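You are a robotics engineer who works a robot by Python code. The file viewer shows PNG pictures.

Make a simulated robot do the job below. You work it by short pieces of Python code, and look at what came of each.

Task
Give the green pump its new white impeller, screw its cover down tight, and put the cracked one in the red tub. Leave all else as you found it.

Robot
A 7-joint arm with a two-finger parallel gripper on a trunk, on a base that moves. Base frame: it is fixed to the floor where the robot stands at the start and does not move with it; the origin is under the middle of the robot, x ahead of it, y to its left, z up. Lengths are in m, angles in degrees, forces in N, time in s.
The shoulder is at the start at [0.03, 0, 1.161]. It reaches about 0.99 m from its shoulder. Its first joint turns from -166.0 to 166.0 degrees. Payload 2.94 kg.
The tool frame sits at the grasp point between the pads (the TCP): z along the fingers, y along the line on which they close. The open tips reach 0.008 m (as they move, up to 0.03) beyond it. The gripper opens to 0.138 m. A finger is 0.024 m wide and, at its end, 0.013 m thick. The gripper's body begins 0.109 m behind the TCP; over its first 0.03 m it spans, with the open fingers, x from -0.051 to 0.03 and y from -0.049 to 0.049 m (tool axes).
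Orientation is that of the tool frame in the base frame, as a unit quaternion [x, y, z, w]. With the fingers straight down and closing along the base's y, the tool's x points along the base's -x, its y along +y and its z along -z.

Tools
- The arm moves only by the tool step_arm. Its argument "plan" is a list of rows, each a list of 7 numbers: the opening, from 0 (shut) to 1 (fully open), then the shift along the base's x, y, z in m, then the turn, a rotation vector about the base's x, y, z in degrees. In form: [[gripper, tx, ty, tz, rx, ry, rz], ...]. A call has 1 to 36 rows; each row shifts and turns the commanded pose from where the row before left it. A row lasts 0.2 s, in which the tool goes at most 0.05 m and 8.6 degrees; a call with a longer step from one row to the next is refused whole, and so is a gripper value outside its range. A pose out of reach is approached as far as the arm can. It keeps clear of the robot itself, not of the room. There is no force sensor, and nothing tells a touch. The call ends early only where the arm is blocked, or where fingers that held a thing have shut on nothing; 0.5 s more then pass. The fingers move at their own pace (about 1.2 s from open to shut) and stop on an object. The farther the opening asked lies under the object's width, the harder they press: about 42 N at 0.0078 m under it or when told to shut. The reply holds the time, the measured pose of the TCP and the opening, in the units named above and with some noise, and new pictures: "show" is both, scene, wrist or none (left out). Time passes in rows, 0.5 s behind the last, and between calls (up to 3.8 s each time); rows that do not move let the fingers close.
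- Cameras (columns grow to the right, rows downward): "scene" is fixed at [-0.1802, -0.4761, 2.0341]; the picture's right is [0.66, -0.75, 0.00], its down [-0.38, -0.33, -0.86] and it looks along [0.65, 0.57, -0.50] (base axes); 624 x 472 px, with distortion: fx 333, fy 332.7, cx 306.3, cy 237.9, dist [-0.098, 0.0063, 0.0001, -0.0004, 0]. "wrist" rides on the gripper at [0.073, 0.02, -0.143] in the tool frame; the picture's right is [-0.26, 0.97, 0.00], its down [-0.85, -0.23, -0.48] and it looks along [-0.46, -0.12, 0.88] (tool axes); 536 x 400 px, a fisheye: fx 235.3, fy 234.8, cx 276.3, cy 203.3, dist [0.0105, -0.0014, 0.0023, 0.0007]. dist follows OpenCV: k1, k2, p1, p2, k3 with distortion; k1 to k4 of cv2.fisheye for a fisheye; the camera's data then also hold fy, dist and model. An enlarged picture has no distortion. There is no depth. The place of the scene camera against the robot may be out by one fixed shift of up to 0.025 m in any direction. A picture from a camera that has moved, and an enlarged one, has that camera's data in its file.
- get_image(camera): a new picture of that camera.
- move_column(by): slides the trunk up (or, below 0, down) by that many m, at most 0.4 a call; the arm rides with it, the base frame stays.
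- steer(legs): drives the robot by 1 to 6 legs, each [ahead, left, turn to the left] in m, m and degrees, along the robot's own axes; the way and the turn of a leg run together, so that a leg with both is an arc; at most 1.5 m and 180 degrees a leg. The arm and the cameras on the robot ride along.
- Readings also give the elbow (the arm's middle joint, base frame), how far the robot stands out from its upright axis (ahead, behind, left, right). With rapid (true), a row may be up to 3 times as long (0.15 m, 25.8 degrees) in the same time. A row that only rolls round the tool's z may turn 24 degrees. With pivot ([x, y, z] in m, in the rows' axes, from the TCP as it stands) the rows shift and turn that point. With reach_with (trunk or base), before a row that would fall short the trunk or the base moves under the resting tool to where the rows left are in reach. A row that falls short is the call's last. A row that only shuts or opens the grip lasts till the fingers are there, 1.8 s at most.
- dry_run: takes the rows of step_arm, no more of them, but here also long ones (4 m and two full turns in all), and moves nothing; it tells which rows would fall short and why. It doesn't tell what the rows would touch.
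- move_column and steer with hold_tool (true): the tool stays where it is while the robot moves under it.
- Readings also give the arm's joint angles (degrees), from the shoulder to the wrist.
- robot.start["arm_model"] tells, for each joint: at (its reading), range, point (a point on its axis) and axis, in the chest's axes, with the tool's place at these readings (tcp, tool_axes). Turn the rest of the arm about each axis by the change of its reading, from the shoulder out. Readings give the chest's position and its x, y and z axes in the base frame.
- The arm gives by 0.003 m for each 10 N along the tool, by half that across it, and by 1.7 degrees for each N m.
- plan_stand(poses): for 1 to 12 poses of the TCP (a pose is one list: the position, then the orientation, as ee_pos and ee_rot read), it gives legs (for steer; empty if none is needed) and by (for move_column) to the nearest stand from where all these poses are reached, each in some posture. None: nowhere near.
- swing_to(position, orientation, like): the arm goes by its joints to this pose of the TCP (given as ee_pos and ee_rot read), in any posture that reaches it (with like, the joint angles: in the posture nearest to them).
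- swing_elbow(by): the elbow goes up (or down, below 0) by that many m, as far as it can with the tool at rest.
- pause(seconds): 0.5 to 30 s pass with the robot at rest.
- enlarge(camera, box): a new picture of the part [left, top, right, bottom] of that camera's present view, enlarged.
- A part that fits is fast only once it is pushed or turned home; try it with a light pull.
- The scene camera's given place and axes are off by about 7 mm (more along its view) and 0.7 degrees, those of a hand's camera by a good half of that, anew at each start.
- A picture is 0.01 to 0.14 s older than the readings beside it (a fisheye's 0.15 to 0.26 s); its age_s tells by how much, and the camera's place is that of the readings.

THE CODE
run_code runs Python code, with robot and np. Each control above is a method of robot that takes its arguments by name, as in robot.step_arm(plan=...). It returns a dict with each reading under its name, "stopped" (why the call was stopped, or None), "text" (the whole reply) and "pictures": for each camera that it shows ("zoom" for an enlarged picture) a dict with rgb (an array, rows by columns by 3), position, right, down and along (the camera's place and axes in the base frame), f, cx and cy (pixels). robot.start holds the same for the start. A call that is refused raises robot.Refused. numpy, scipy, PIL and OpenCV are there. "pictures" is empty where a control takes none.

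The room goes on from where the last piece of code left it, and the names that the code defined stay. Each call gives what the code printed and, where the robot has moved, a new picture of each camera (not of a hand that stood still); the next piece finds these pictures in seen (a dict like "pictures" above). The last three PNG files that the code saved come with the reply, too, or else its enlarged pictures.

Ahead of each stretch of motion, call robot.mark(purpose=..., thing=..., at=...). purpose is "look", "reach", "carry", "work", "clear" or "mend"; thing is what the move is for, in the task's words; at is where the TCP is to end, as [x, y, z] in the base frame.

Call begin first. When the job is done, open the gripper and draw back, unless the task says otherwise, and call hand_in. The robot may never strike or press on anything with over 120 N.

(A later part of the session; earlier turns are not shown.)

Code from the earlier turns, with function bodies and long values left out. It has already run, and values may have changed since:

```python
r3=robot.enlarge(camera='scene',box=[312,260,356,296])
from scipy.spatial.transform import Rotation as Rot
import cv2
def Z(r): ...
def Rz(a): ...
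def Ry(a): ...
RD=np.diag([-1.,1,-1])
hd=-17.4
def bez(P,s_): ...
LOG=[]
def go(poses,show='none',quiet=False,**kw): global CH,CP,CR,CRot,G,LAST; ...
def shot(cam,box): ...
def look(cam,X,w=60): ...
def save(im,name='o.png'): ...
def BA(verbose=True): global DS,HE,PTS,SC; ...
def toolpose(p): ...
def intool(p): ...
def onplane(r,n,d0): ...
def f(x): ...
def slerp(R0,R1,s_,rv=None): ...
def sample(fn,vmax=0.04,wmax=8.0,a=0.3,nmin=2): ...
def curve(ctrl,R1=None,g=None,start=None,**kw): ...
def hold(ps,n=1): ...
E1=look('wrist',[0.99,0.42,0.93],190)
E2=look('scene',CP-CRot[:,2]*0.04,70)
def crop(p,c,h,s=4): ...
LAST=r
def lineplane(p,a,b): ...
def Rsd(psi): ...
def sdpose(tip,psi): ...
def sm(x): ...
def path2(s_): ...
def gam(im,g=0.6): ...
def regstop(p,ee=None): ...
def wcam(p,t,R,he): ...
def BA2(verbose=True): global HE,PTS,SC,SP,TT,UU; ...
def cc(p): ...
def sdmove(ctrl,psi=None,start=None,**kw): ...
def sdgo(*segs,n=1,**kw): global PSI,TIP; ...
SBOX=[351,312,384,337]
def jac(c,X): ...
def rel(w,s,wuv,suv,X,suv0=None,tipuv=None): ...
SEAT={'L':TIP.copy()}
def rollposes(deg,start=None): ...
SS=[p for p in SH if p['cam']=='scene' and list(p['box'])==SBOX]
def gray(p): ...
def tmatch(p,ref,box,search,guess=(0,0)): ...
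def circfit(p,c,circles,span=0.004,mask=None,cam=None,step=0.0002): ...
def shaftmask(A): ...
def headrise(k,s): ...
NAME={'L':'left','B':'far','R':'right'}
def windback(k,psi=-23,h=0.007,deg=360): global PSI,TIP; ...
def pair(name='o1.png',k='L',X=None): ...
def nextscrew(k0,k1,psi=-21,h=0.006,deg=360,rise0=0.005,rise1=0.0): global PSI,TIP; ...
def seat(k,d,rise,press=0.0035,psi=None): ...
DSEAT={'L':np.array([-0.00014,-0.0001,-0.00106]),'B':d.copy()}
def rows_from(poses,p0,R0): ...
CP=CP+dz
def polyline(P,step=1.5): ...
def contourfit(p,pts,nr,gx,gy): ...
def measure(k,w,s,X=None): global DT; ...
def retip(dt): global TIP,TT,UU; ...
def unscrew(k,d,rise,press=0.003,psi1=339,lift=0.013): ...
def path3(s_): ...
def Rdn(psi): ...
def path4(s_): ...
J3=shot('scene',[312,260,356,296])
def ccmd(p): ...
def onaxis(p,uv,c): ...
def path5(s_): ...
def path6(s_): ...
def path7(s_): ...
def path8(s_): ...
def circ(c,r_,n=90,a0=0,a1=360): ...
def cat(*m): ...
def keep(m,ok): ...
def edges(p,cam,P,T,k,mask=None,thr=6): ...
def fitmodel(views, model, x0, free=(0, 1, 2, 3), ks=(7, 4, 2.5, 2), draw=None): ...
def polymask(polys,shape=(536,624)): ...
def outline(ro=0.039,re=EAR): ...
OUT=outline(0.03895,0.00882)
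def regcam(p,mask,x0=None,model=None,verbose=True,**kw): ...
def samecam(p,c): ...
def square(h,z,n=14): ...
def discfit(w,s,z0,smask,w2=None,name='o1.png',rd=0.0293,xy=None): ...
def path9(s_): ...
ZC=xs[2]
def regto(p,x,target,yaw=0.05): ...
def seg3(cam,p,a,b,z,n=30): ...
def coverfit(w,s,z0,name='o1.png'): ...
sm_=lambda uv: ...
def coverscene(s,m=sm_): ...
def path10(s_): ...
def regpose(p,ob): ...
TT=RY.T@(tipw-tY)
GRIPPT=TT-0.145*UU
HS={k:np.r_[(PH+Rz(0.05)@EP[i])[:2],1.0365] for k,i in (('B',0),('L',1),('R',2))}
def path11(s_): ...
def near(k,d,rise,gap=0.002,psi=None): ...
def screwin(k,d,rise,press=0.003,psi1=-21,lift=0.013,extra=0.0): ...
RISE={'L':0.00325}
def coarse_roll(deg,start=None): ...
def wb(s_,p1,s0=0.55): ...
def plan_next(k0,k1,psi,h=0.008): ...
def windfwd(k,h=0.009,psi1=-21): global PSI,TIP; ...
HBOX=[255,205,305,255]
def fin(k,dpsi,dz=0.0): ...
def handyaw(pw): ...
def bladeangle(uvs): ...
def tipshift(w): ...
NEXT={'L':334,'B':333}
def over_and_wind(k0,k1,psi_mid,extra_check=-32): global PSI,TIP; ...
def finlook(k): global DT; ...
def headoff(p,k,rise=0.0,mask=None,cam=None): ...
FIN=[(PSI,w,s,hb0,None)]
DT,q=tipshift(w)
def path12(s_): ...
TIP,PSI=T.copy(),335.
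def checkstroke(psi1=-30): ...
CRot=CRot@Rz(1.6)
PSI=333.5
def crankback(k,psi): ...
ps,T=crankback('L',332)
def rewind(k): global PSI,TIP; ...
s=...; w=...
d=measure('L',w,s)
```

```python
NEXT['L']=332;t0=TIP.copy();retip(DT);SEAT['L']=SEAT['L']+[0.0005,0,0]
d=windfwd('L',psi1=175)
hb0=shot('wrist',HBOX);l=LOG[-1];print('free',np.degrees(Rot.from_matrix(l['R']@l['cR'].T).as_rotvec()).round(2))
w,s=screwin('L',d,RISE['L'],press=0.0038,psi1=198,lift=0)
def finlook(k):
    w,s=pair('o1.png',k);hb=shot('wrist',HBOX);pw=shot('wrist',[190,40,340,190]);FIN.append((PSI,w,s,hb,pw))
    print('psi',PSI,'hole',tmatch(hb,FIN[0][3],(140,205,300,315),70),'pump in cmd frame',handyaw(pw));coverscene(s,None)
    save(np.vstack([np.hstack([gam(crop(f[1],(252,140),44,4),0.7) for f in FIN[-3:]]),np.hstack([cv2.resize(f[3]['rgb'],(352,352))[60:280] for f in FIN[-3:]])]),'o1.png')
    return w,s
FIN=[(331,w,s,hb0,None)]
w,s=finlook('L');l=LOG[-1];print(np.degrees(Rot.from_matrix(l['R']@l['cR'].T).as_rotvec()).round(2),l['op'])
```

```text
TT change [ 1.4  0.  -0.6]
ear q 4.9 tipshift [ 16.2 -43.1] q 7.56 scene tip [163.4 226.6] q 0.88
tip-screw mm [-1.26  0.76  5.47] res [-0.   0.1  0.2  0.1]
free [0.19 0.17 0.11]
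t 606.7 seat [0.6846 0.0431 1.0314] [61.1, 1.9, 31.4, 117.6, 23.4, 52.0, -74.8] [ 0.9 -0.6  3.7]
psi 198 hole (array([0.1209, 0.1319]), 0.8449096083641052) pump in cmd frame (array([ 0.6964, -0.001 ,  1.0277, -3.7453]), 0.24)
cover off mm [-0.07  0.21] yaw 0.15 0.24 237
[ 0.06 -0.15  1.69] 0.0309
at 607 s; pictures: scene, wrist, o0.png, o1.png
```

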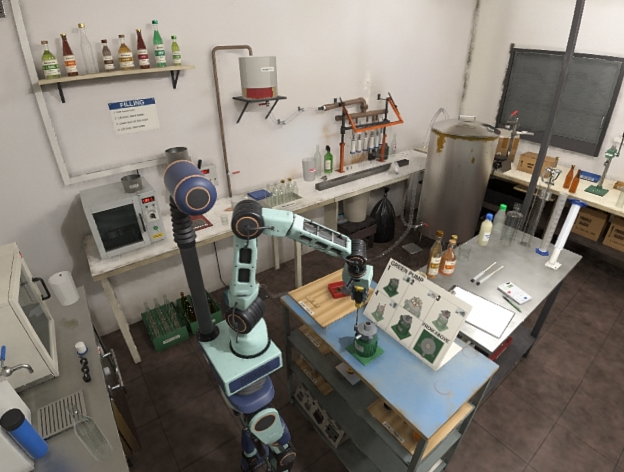

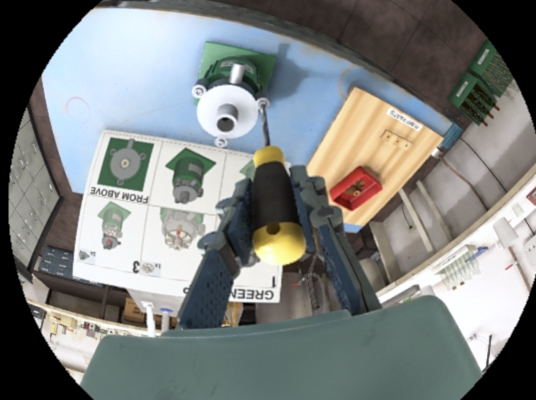

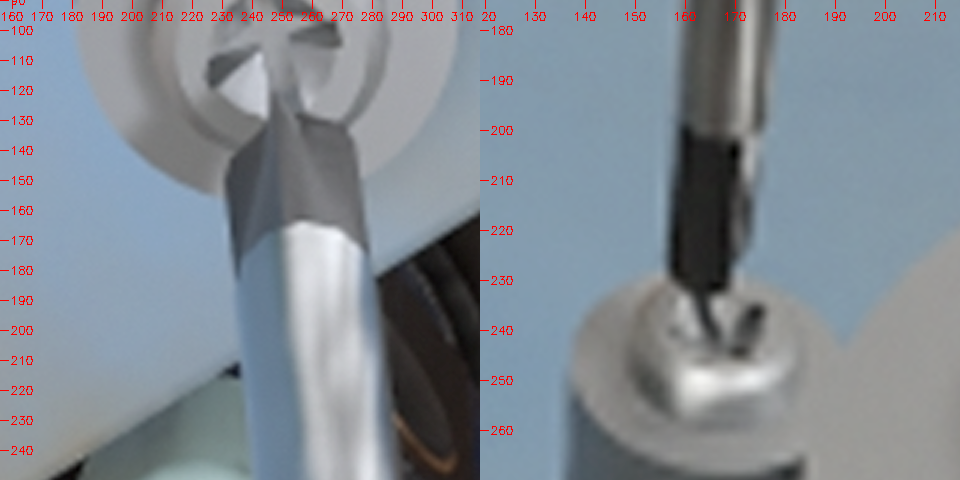

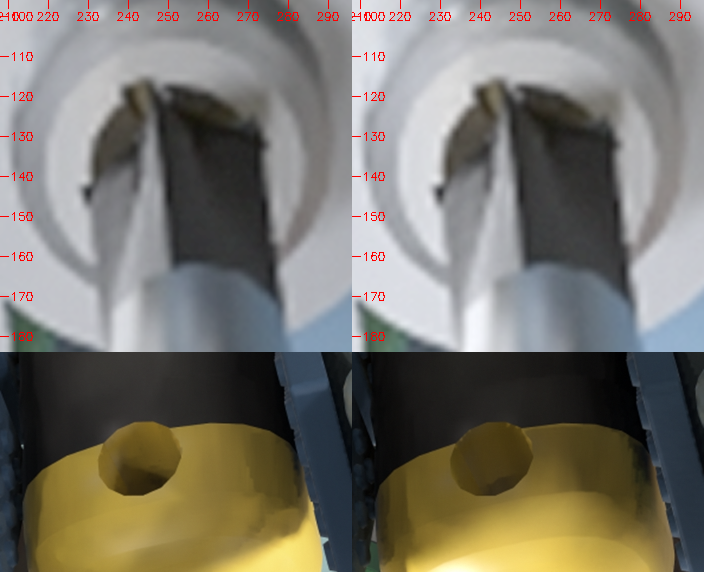

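```python
w,s=fin('L',-12)
```

```text
t 608.1 pos [0.6799 0.0431 1.1966] err mm [ 0.2 -0.2  3.4] rot err [-0.05 -0.4   1.55] op 0.0309 q [ 60.1  -1.6  31.3 121.1  23.7  47.2 -62.8] chz 1.2303 None
psi 186 hole (array([-0.2718,  0.1905]), 0.8681371808052063) pump in cmd frame (array([ 0.698 , -0.0003,  1.0278, -1.4757]), 0.24)
cover off mm [-0.07  0.21] yaw 0.15 0.24 238
at 608 s; pictures: scene, wrist, o1.png
```

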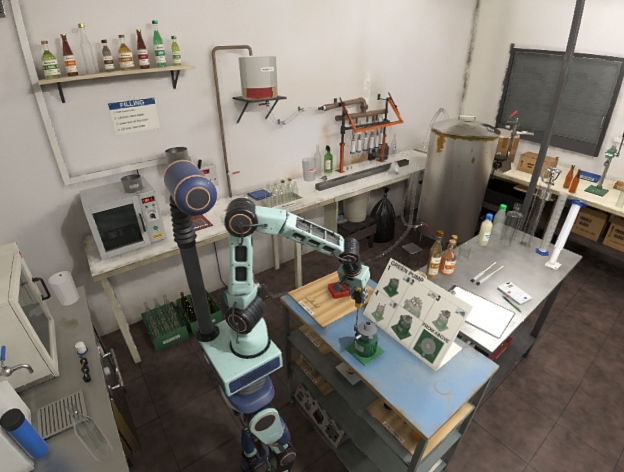

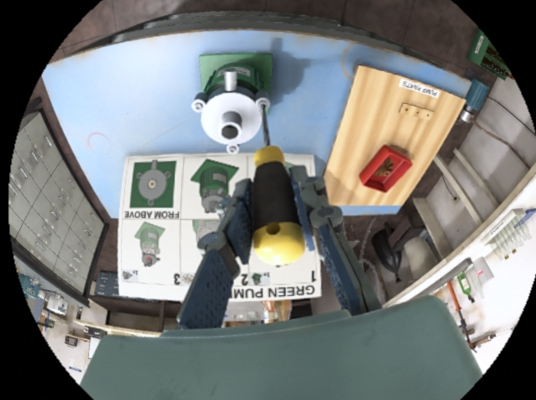

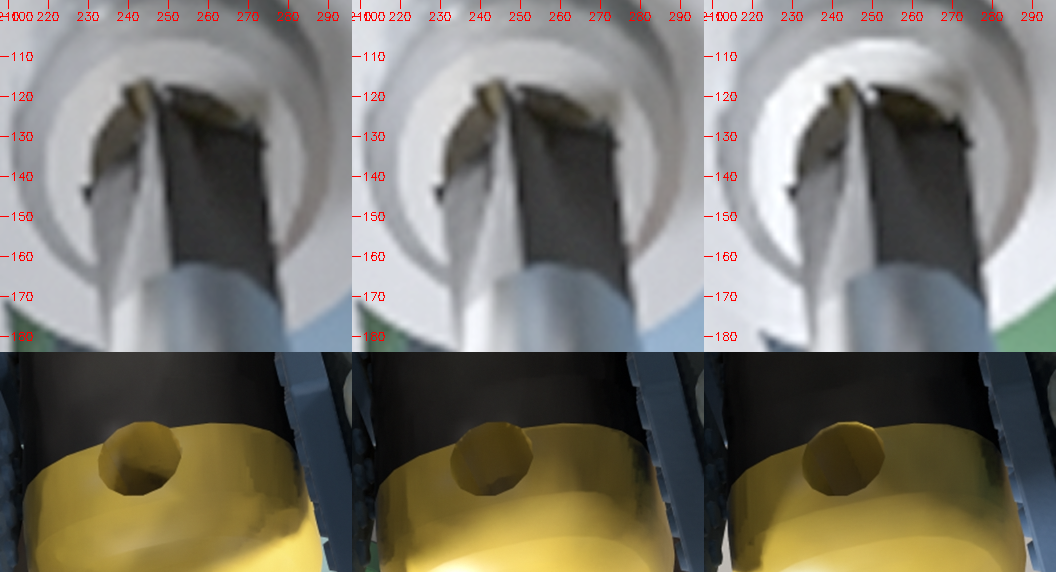

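```python
robot.mark(purpose='work',thing='left cover screw: tighten',at=list(CP))
sdgo(([TIP],PSI-4.5,dict(nmin=2)),n=1)
robot.mark(purpose='clear',thing='left cover screw',at=list(CP+[0,0,0.02]))
U=TIP+[0,0,0.02]
sdgo(([TIP+[0,0,0.002]],PSI+5,dict(nmin=2)),([U],None,dict(nmin=4)),n=1)
FV=[look('wrist',HS[k],40) for k in 'LBR'];FP=shot('wrist',[170,40,320,190])
save(np.hstack([v['rgb'][118:418,118:418] for v in FV]),'o1.png');save(FP['rgb'],'o2.png')
un=(TT-GRIPPT)/np.linalg.norm(TT-GRIPPT);print(np.degrees(np.arctan2(un[0],un[2])),np.degrees(un[1]))
Rp=Rz(hd+0.4)@Ry(-(90-26))@Rz(180)@RD
P_e=np.array([1.1077,0.384,0.9165])-Rp@TT;print(P_e);P_e[2]=0.9348
P_a=CP.copy();R_a=CRot.copy();a0=PSI
Ral=Rp@Rsd(343).T;rv_al=Rot.from_matrix(Ral).as_rotvec()
def path13(s_):
    p=bez([P_a,P_a+[0,0,0.07],[0.78,0.14,1.31],[0.94,0.42,1.17],P_e+[0,0,0.06],P_e],s_)
    return 0.0,p,Rot.from_rotvec(rv_al*sm((s_-0.25)/0.62)).as_matrix()@Rsd(a0+(343-a0)*sm((s_-0.02)/0.8))
ps=sample(path13,vmax=0.04,wmax=8.4,a=0.2);print(len(ps))
print([(p+R@TT).round(3) for g,p,R in ps[::2]])
print(robot.dry_run(plan=rows_from(ps[-36:],CP,CRot))['text'])
```

```text
t 608.8 pos [0.6787 0.0436 1.1967] err mm [-1.  -0.1  3.5] rot err [-0.16 -0.37  1.71] op 0.0309 q [ 59.7  -2.6  31.7 122.   22.8  45.7 -57.4] chz 1.2303 None
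t 610.3 pos [0.6796 0.0432 1.2133] err mm [-0.1 -0.1  0.1] rot err [-0.46  0.05  0.04] op 0.0309 q [ 59.4  -3.   30.8 119.4  22.5  49.5 -60.2] chz 1.2319 None
22.735083044178864 0.36529445696005486
[0.9539 0.4315 0.9327]
52
[array([0.685, 0.043, 1.052]), array([0.685, 0.043, 1.055]), array([0.685, 0.044, 1.061]), array([0.688, 0.046, 1.07 ]), array([0.693, 0.052, 1.079]), array([0.703, 0.064, 1.089]), array([0.716, 0.081, 1.095]), array([0.732, 0.103, 1.098]), array([0.753, 0.128, 1.096]), array([0.781, 0.154, 1.09 ]), array([0.817, 0.18 , 1.081]), array([0.858, 0.206, 1.072]), array([0.901, 0.232, 1.062]), array([0.943, 0.256, 1.054]), array([0.983, 0.28 , 1.047]), array([1.018, 0.302, 1.041]), array([1.047, 0.322, 1.035]), array([1.069, 0.34 , 1.027]), array([1.085, 0.355, 1.016]), array([1.095, 0.367, 1.   ]), array([1.102, 0.376, 0.979]), array([1.106, 0.381, 0.956]), array([1.107, 0.383, 0.939]), array([1.108, 0.384, 0.928]), array([1.108, 0.384, 0.922]), array([1.108, 0.384, 0.919])]
every row is in reach
at 610 s; pictures: scene, wrist, o1.png, o2.png
```

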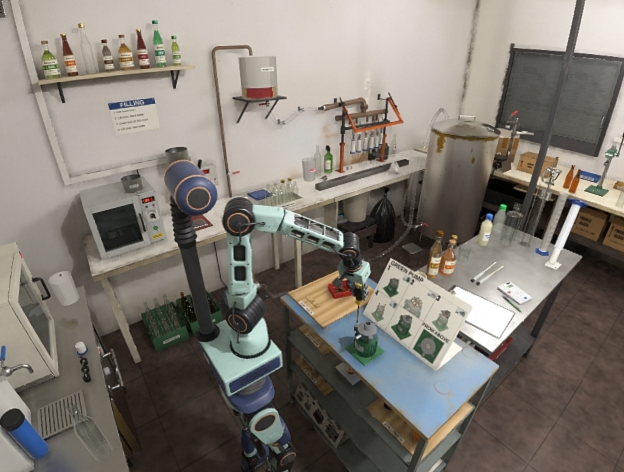

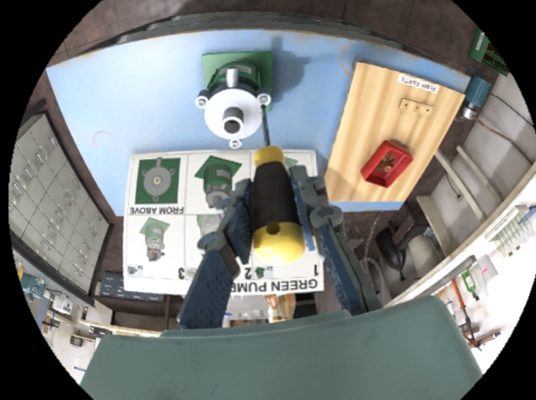

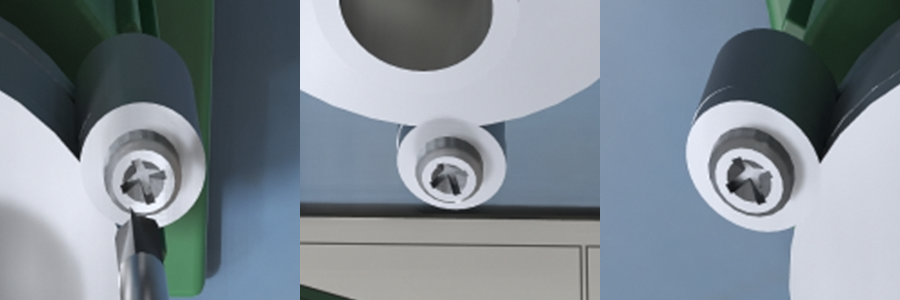

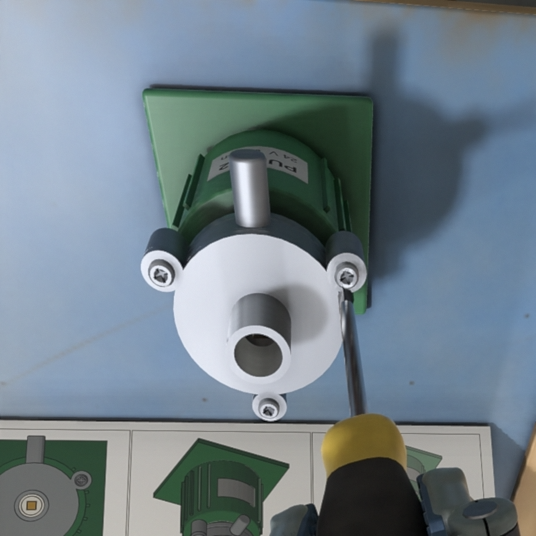

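```python
def tz(x,a=0.2):
    x=float(np.clip(x,0,1));v=1/(1-a)
    return v*x*x/(2*a) if x<a else (v*(x-a/2) if x<1-a else 1-v*(1-x)**2/(2*a))
P_e[2]=0.934
def path13(s_):
    p=bez([P_a,P_a+[0.01,0.01,0.07],[0.80,0.14,1.31],[0.94,0.42,1.17],P_e+[0,0,0.06],P_e],s_)
    return 0.0,p,Rot.from_rotvec(rv_al*tz((s_-0.2)/0.7)).as_matrix()@Rsd(a0+(343-a0)*tz(s_/0.88,0.1))
ps=sample(path13,vmax=0.04,wmax=8.5,a=0.2);print(len(ps))
print([(p+R@TT).round(3) for g,p,R in ps[::2]])
txt=robot.dry_run(plan=rows_from(ps[-36:],CP,CRot))['text'];print(txt);assert 'every row' in txt
robot.mark(purpose='carry',thing='screwdriver back to its place on the board',at=list(P_e))
go(ps[-36:] if len(ps)>=36 else hold(ps))
I1=shot('wrist',E1['box']);I2=shot('scene',E2['box'])
save(np.hstack([E1['rgb'],I1['rgb']]),'o1.png');save(np.hstack([E2['rgb'],I2['rgb']]),'o2.png')
```

```text
37
[array([0.685, 0.043, 1.052]), array([0.686, 0.045, 1.058]), array([0.691, 0.049, 1.07 ]), array([0.702, 0.061, 1.084]), array([0.721, 0.083, 1.094]), array([0.748, 0.112, 1.098]), array([0.792, 0.145, 1.094]), array([0.847, 0.178, 1.086]), array([0.902, 0.215, 1.075]), array([0.954, 0.252, 1.062]), array([1.   , 0.287, 1.046]), array([1.039, 0.318, 1.03 ]), array([1.069, 0.344, 1.015]), array([1.09 , 0.363, 1.001]), array([1.102, 0.375, 0.978]), array([1.106, 0.382, 0.949]), array([1.107, 0.384, 0.93 ]), array([1.108, 0.384, 0.921]), array([1.108, 0.384, 0.918])]
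every row is in reach
t 618.3 pos [0.9543 0.4314 0.9339] err mm [ 0.4 -0.1 -0.1] rot err [-0.14  0.05  0.09] op 0.0309 q [-90.8  92.8 -65.1 100.4 -11.9  -6.9 -73.6] chz 1.2317 None
at 618 s; pictures: scene, wrist, o1.png, o2.png
```

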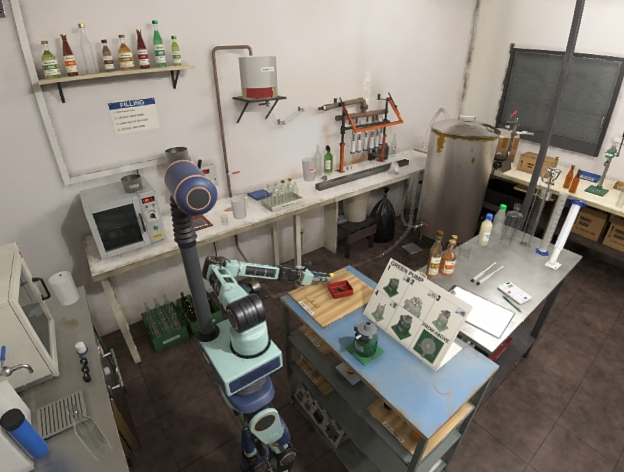

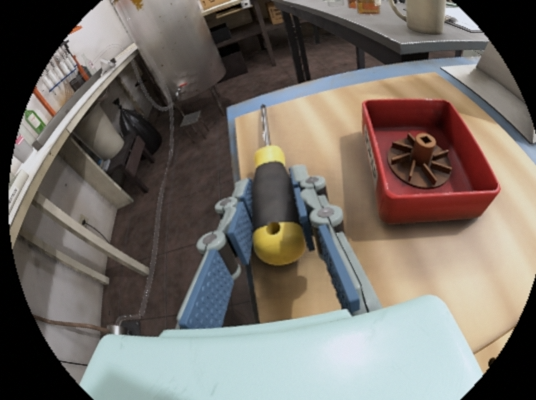

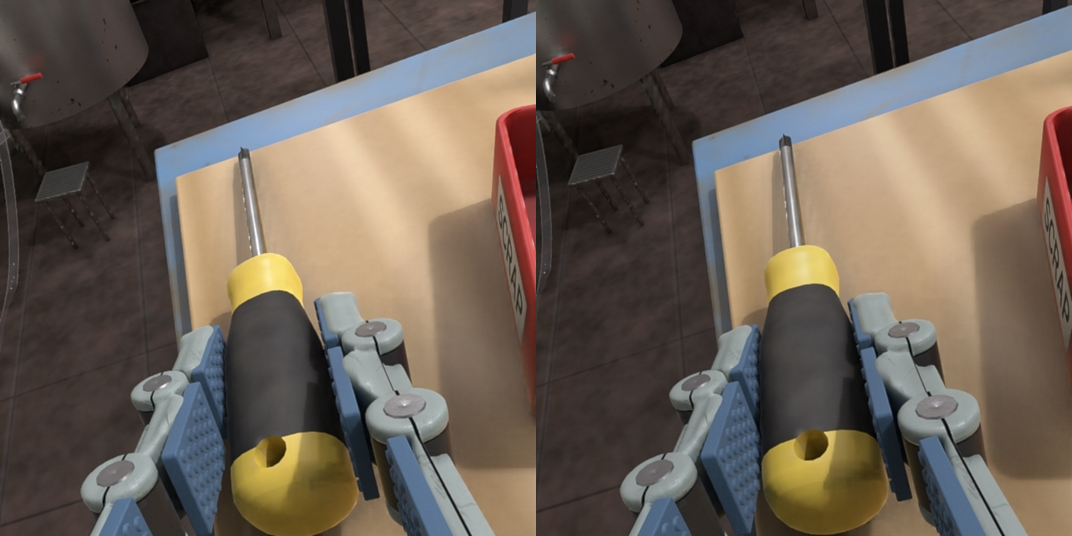

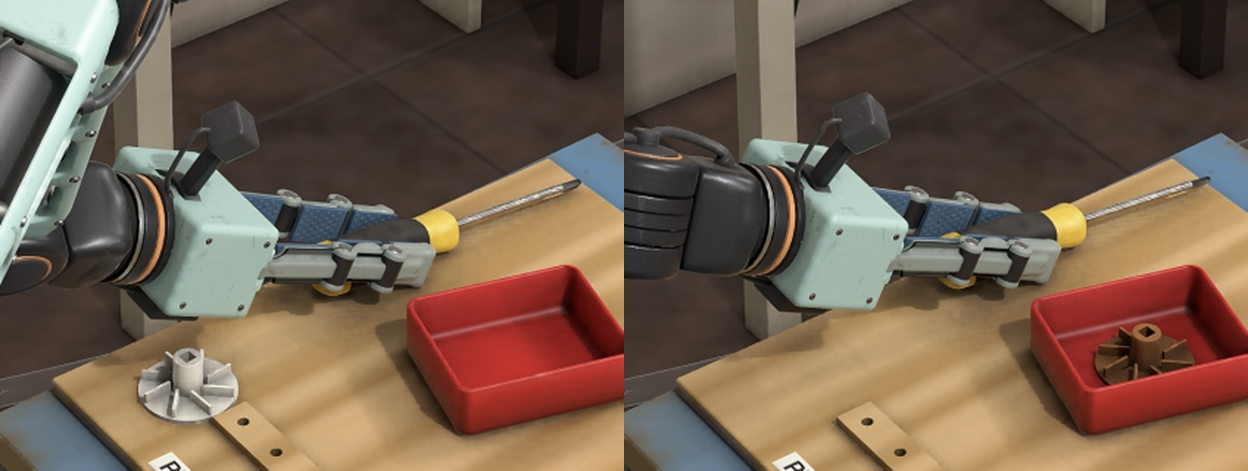

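```python
p_=CP+[-0.0005,-0.0003,-0.002];R_a=CRot.copy()
go(curve([p_],nmin=2),quiet=True)
P_e=p_+[-0.11,0.0,0.17]
robot.mark(purpose='clear',thing='screwdriver',at=list(P_e))
ps=[(0.22,p_,R_a),(0.27,p_,R_a),(0.38,p_,R_a)]
p2=sample(lambda s_:(0.38+0.62*sm((s_-0.3)/0.7),bez([p_,p_+[-0.005,0,0.10],P_e],s_),R_a),vmax=0.025)
txt=robot.dry_run(plan=rows_from(ps+p2,CP,CRot))['text'];print(txt);assert 'every row' in txt
go(hold(ps+p2,1))
a=shot('scene',SBOX);b=shot('scene',[270,250,400,360]);c=shot('scene',J3['box'])
coverscene(a,None)
for k in 'LBR': headrise(k,a)
print(fitmodel([(a,cc(a),None)],OUT,[0.7008,0.0003,ZC,0.2],free=(2,))[0][2],ZC)
for v,k in zip(FV,'LBR'): print(k,headoff(v,k)[:2])
save(np.hstack([SS[4]['rgb'],a['rgb']]),'o1.png');save(b['rgb'],'o2.png');save(np.hstack([Z(r3)['rgb'],c['rgb']]),'o3.png')
```

```text
every row is in reach
t 624.4 pos [0.8444 0.4304 1.1018] err mm [ 1.  -0.8 -0.2] rot err [-0.12 -0.05  0.26] op 0.1369 q [-107.6   60.1  -69.6  126.1   44.6   -7.5 -152.2] chz 1.2324 None
cover off mm [-0.07  0.22] yaw 0.15 0.24 243
head shift [-2.1  2.6] q 0.78 rise mm -0.14
head shift [-1.3  2.4] q 0.69 rise mm -0.04
head shift [-1.2  2.7] q 0.68 rise mm -0.15
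1.0319822248330495 1.0319437252957995
L (array([ 0.0778, -0.184 ]), array([ 0.4561, -0.0337]))
B (array([-0.164 , -0.2578]), array([ 0.672, -0.22 ]))
R (array([-0.1164, -0.0994]), array([ 0.4028, -0.3138]))
at 624 s; pictures: scene, wrist, o1.png, o2.png, o3.png
```

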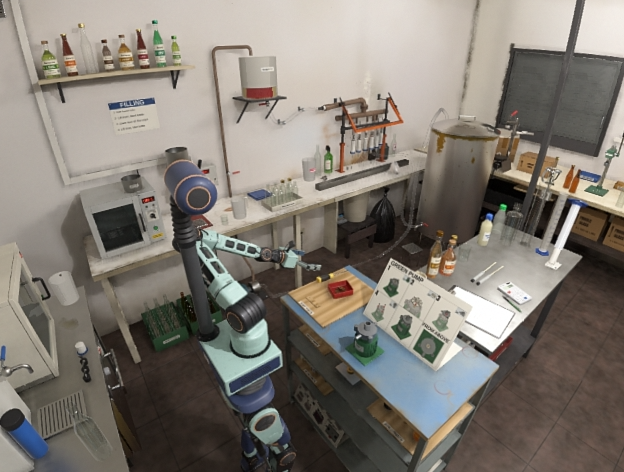

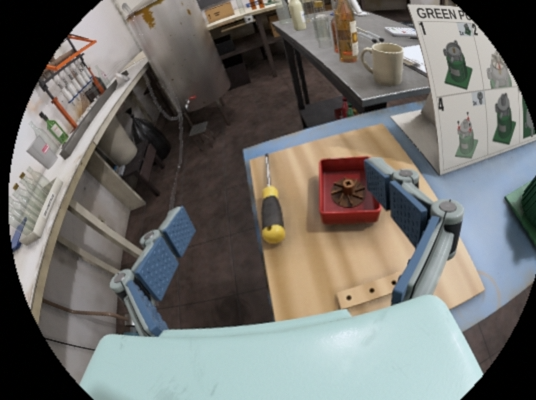

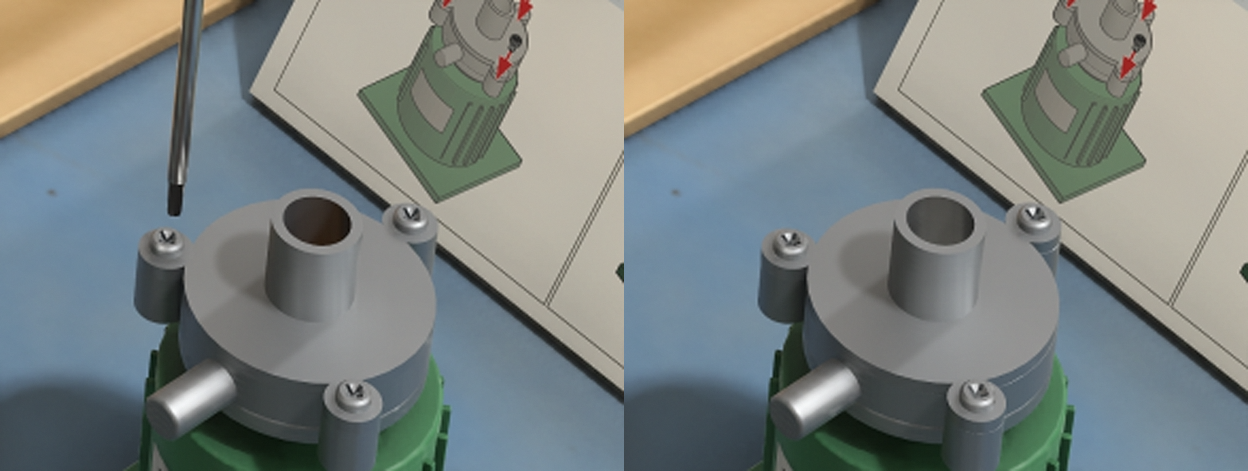

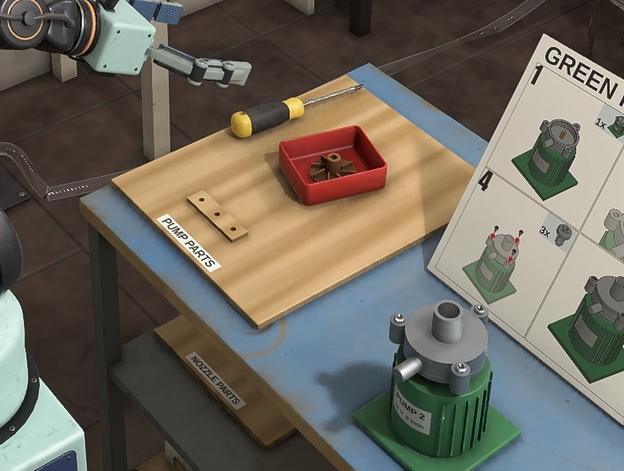

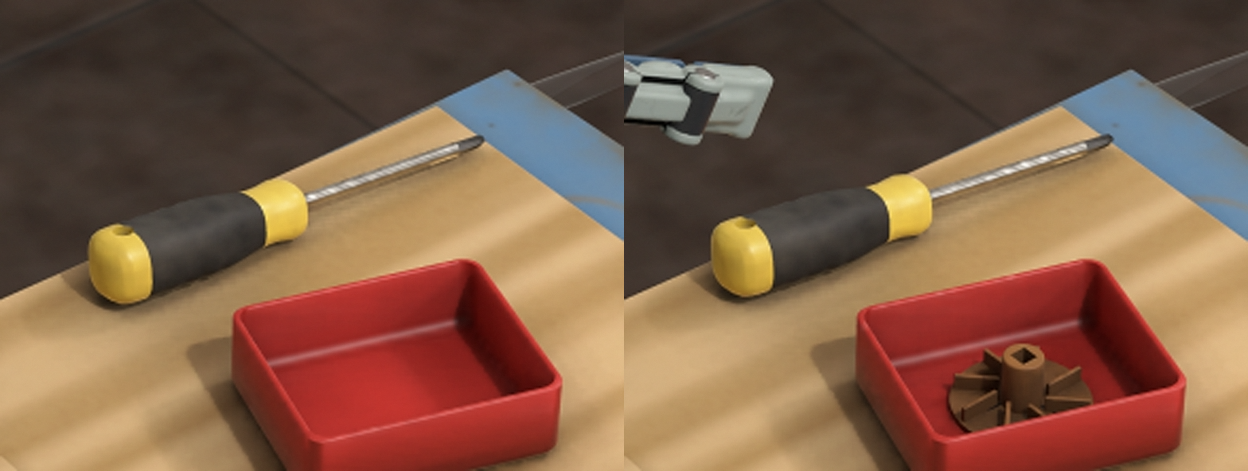

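Request:
hand_in()

```text
Handed in.
```

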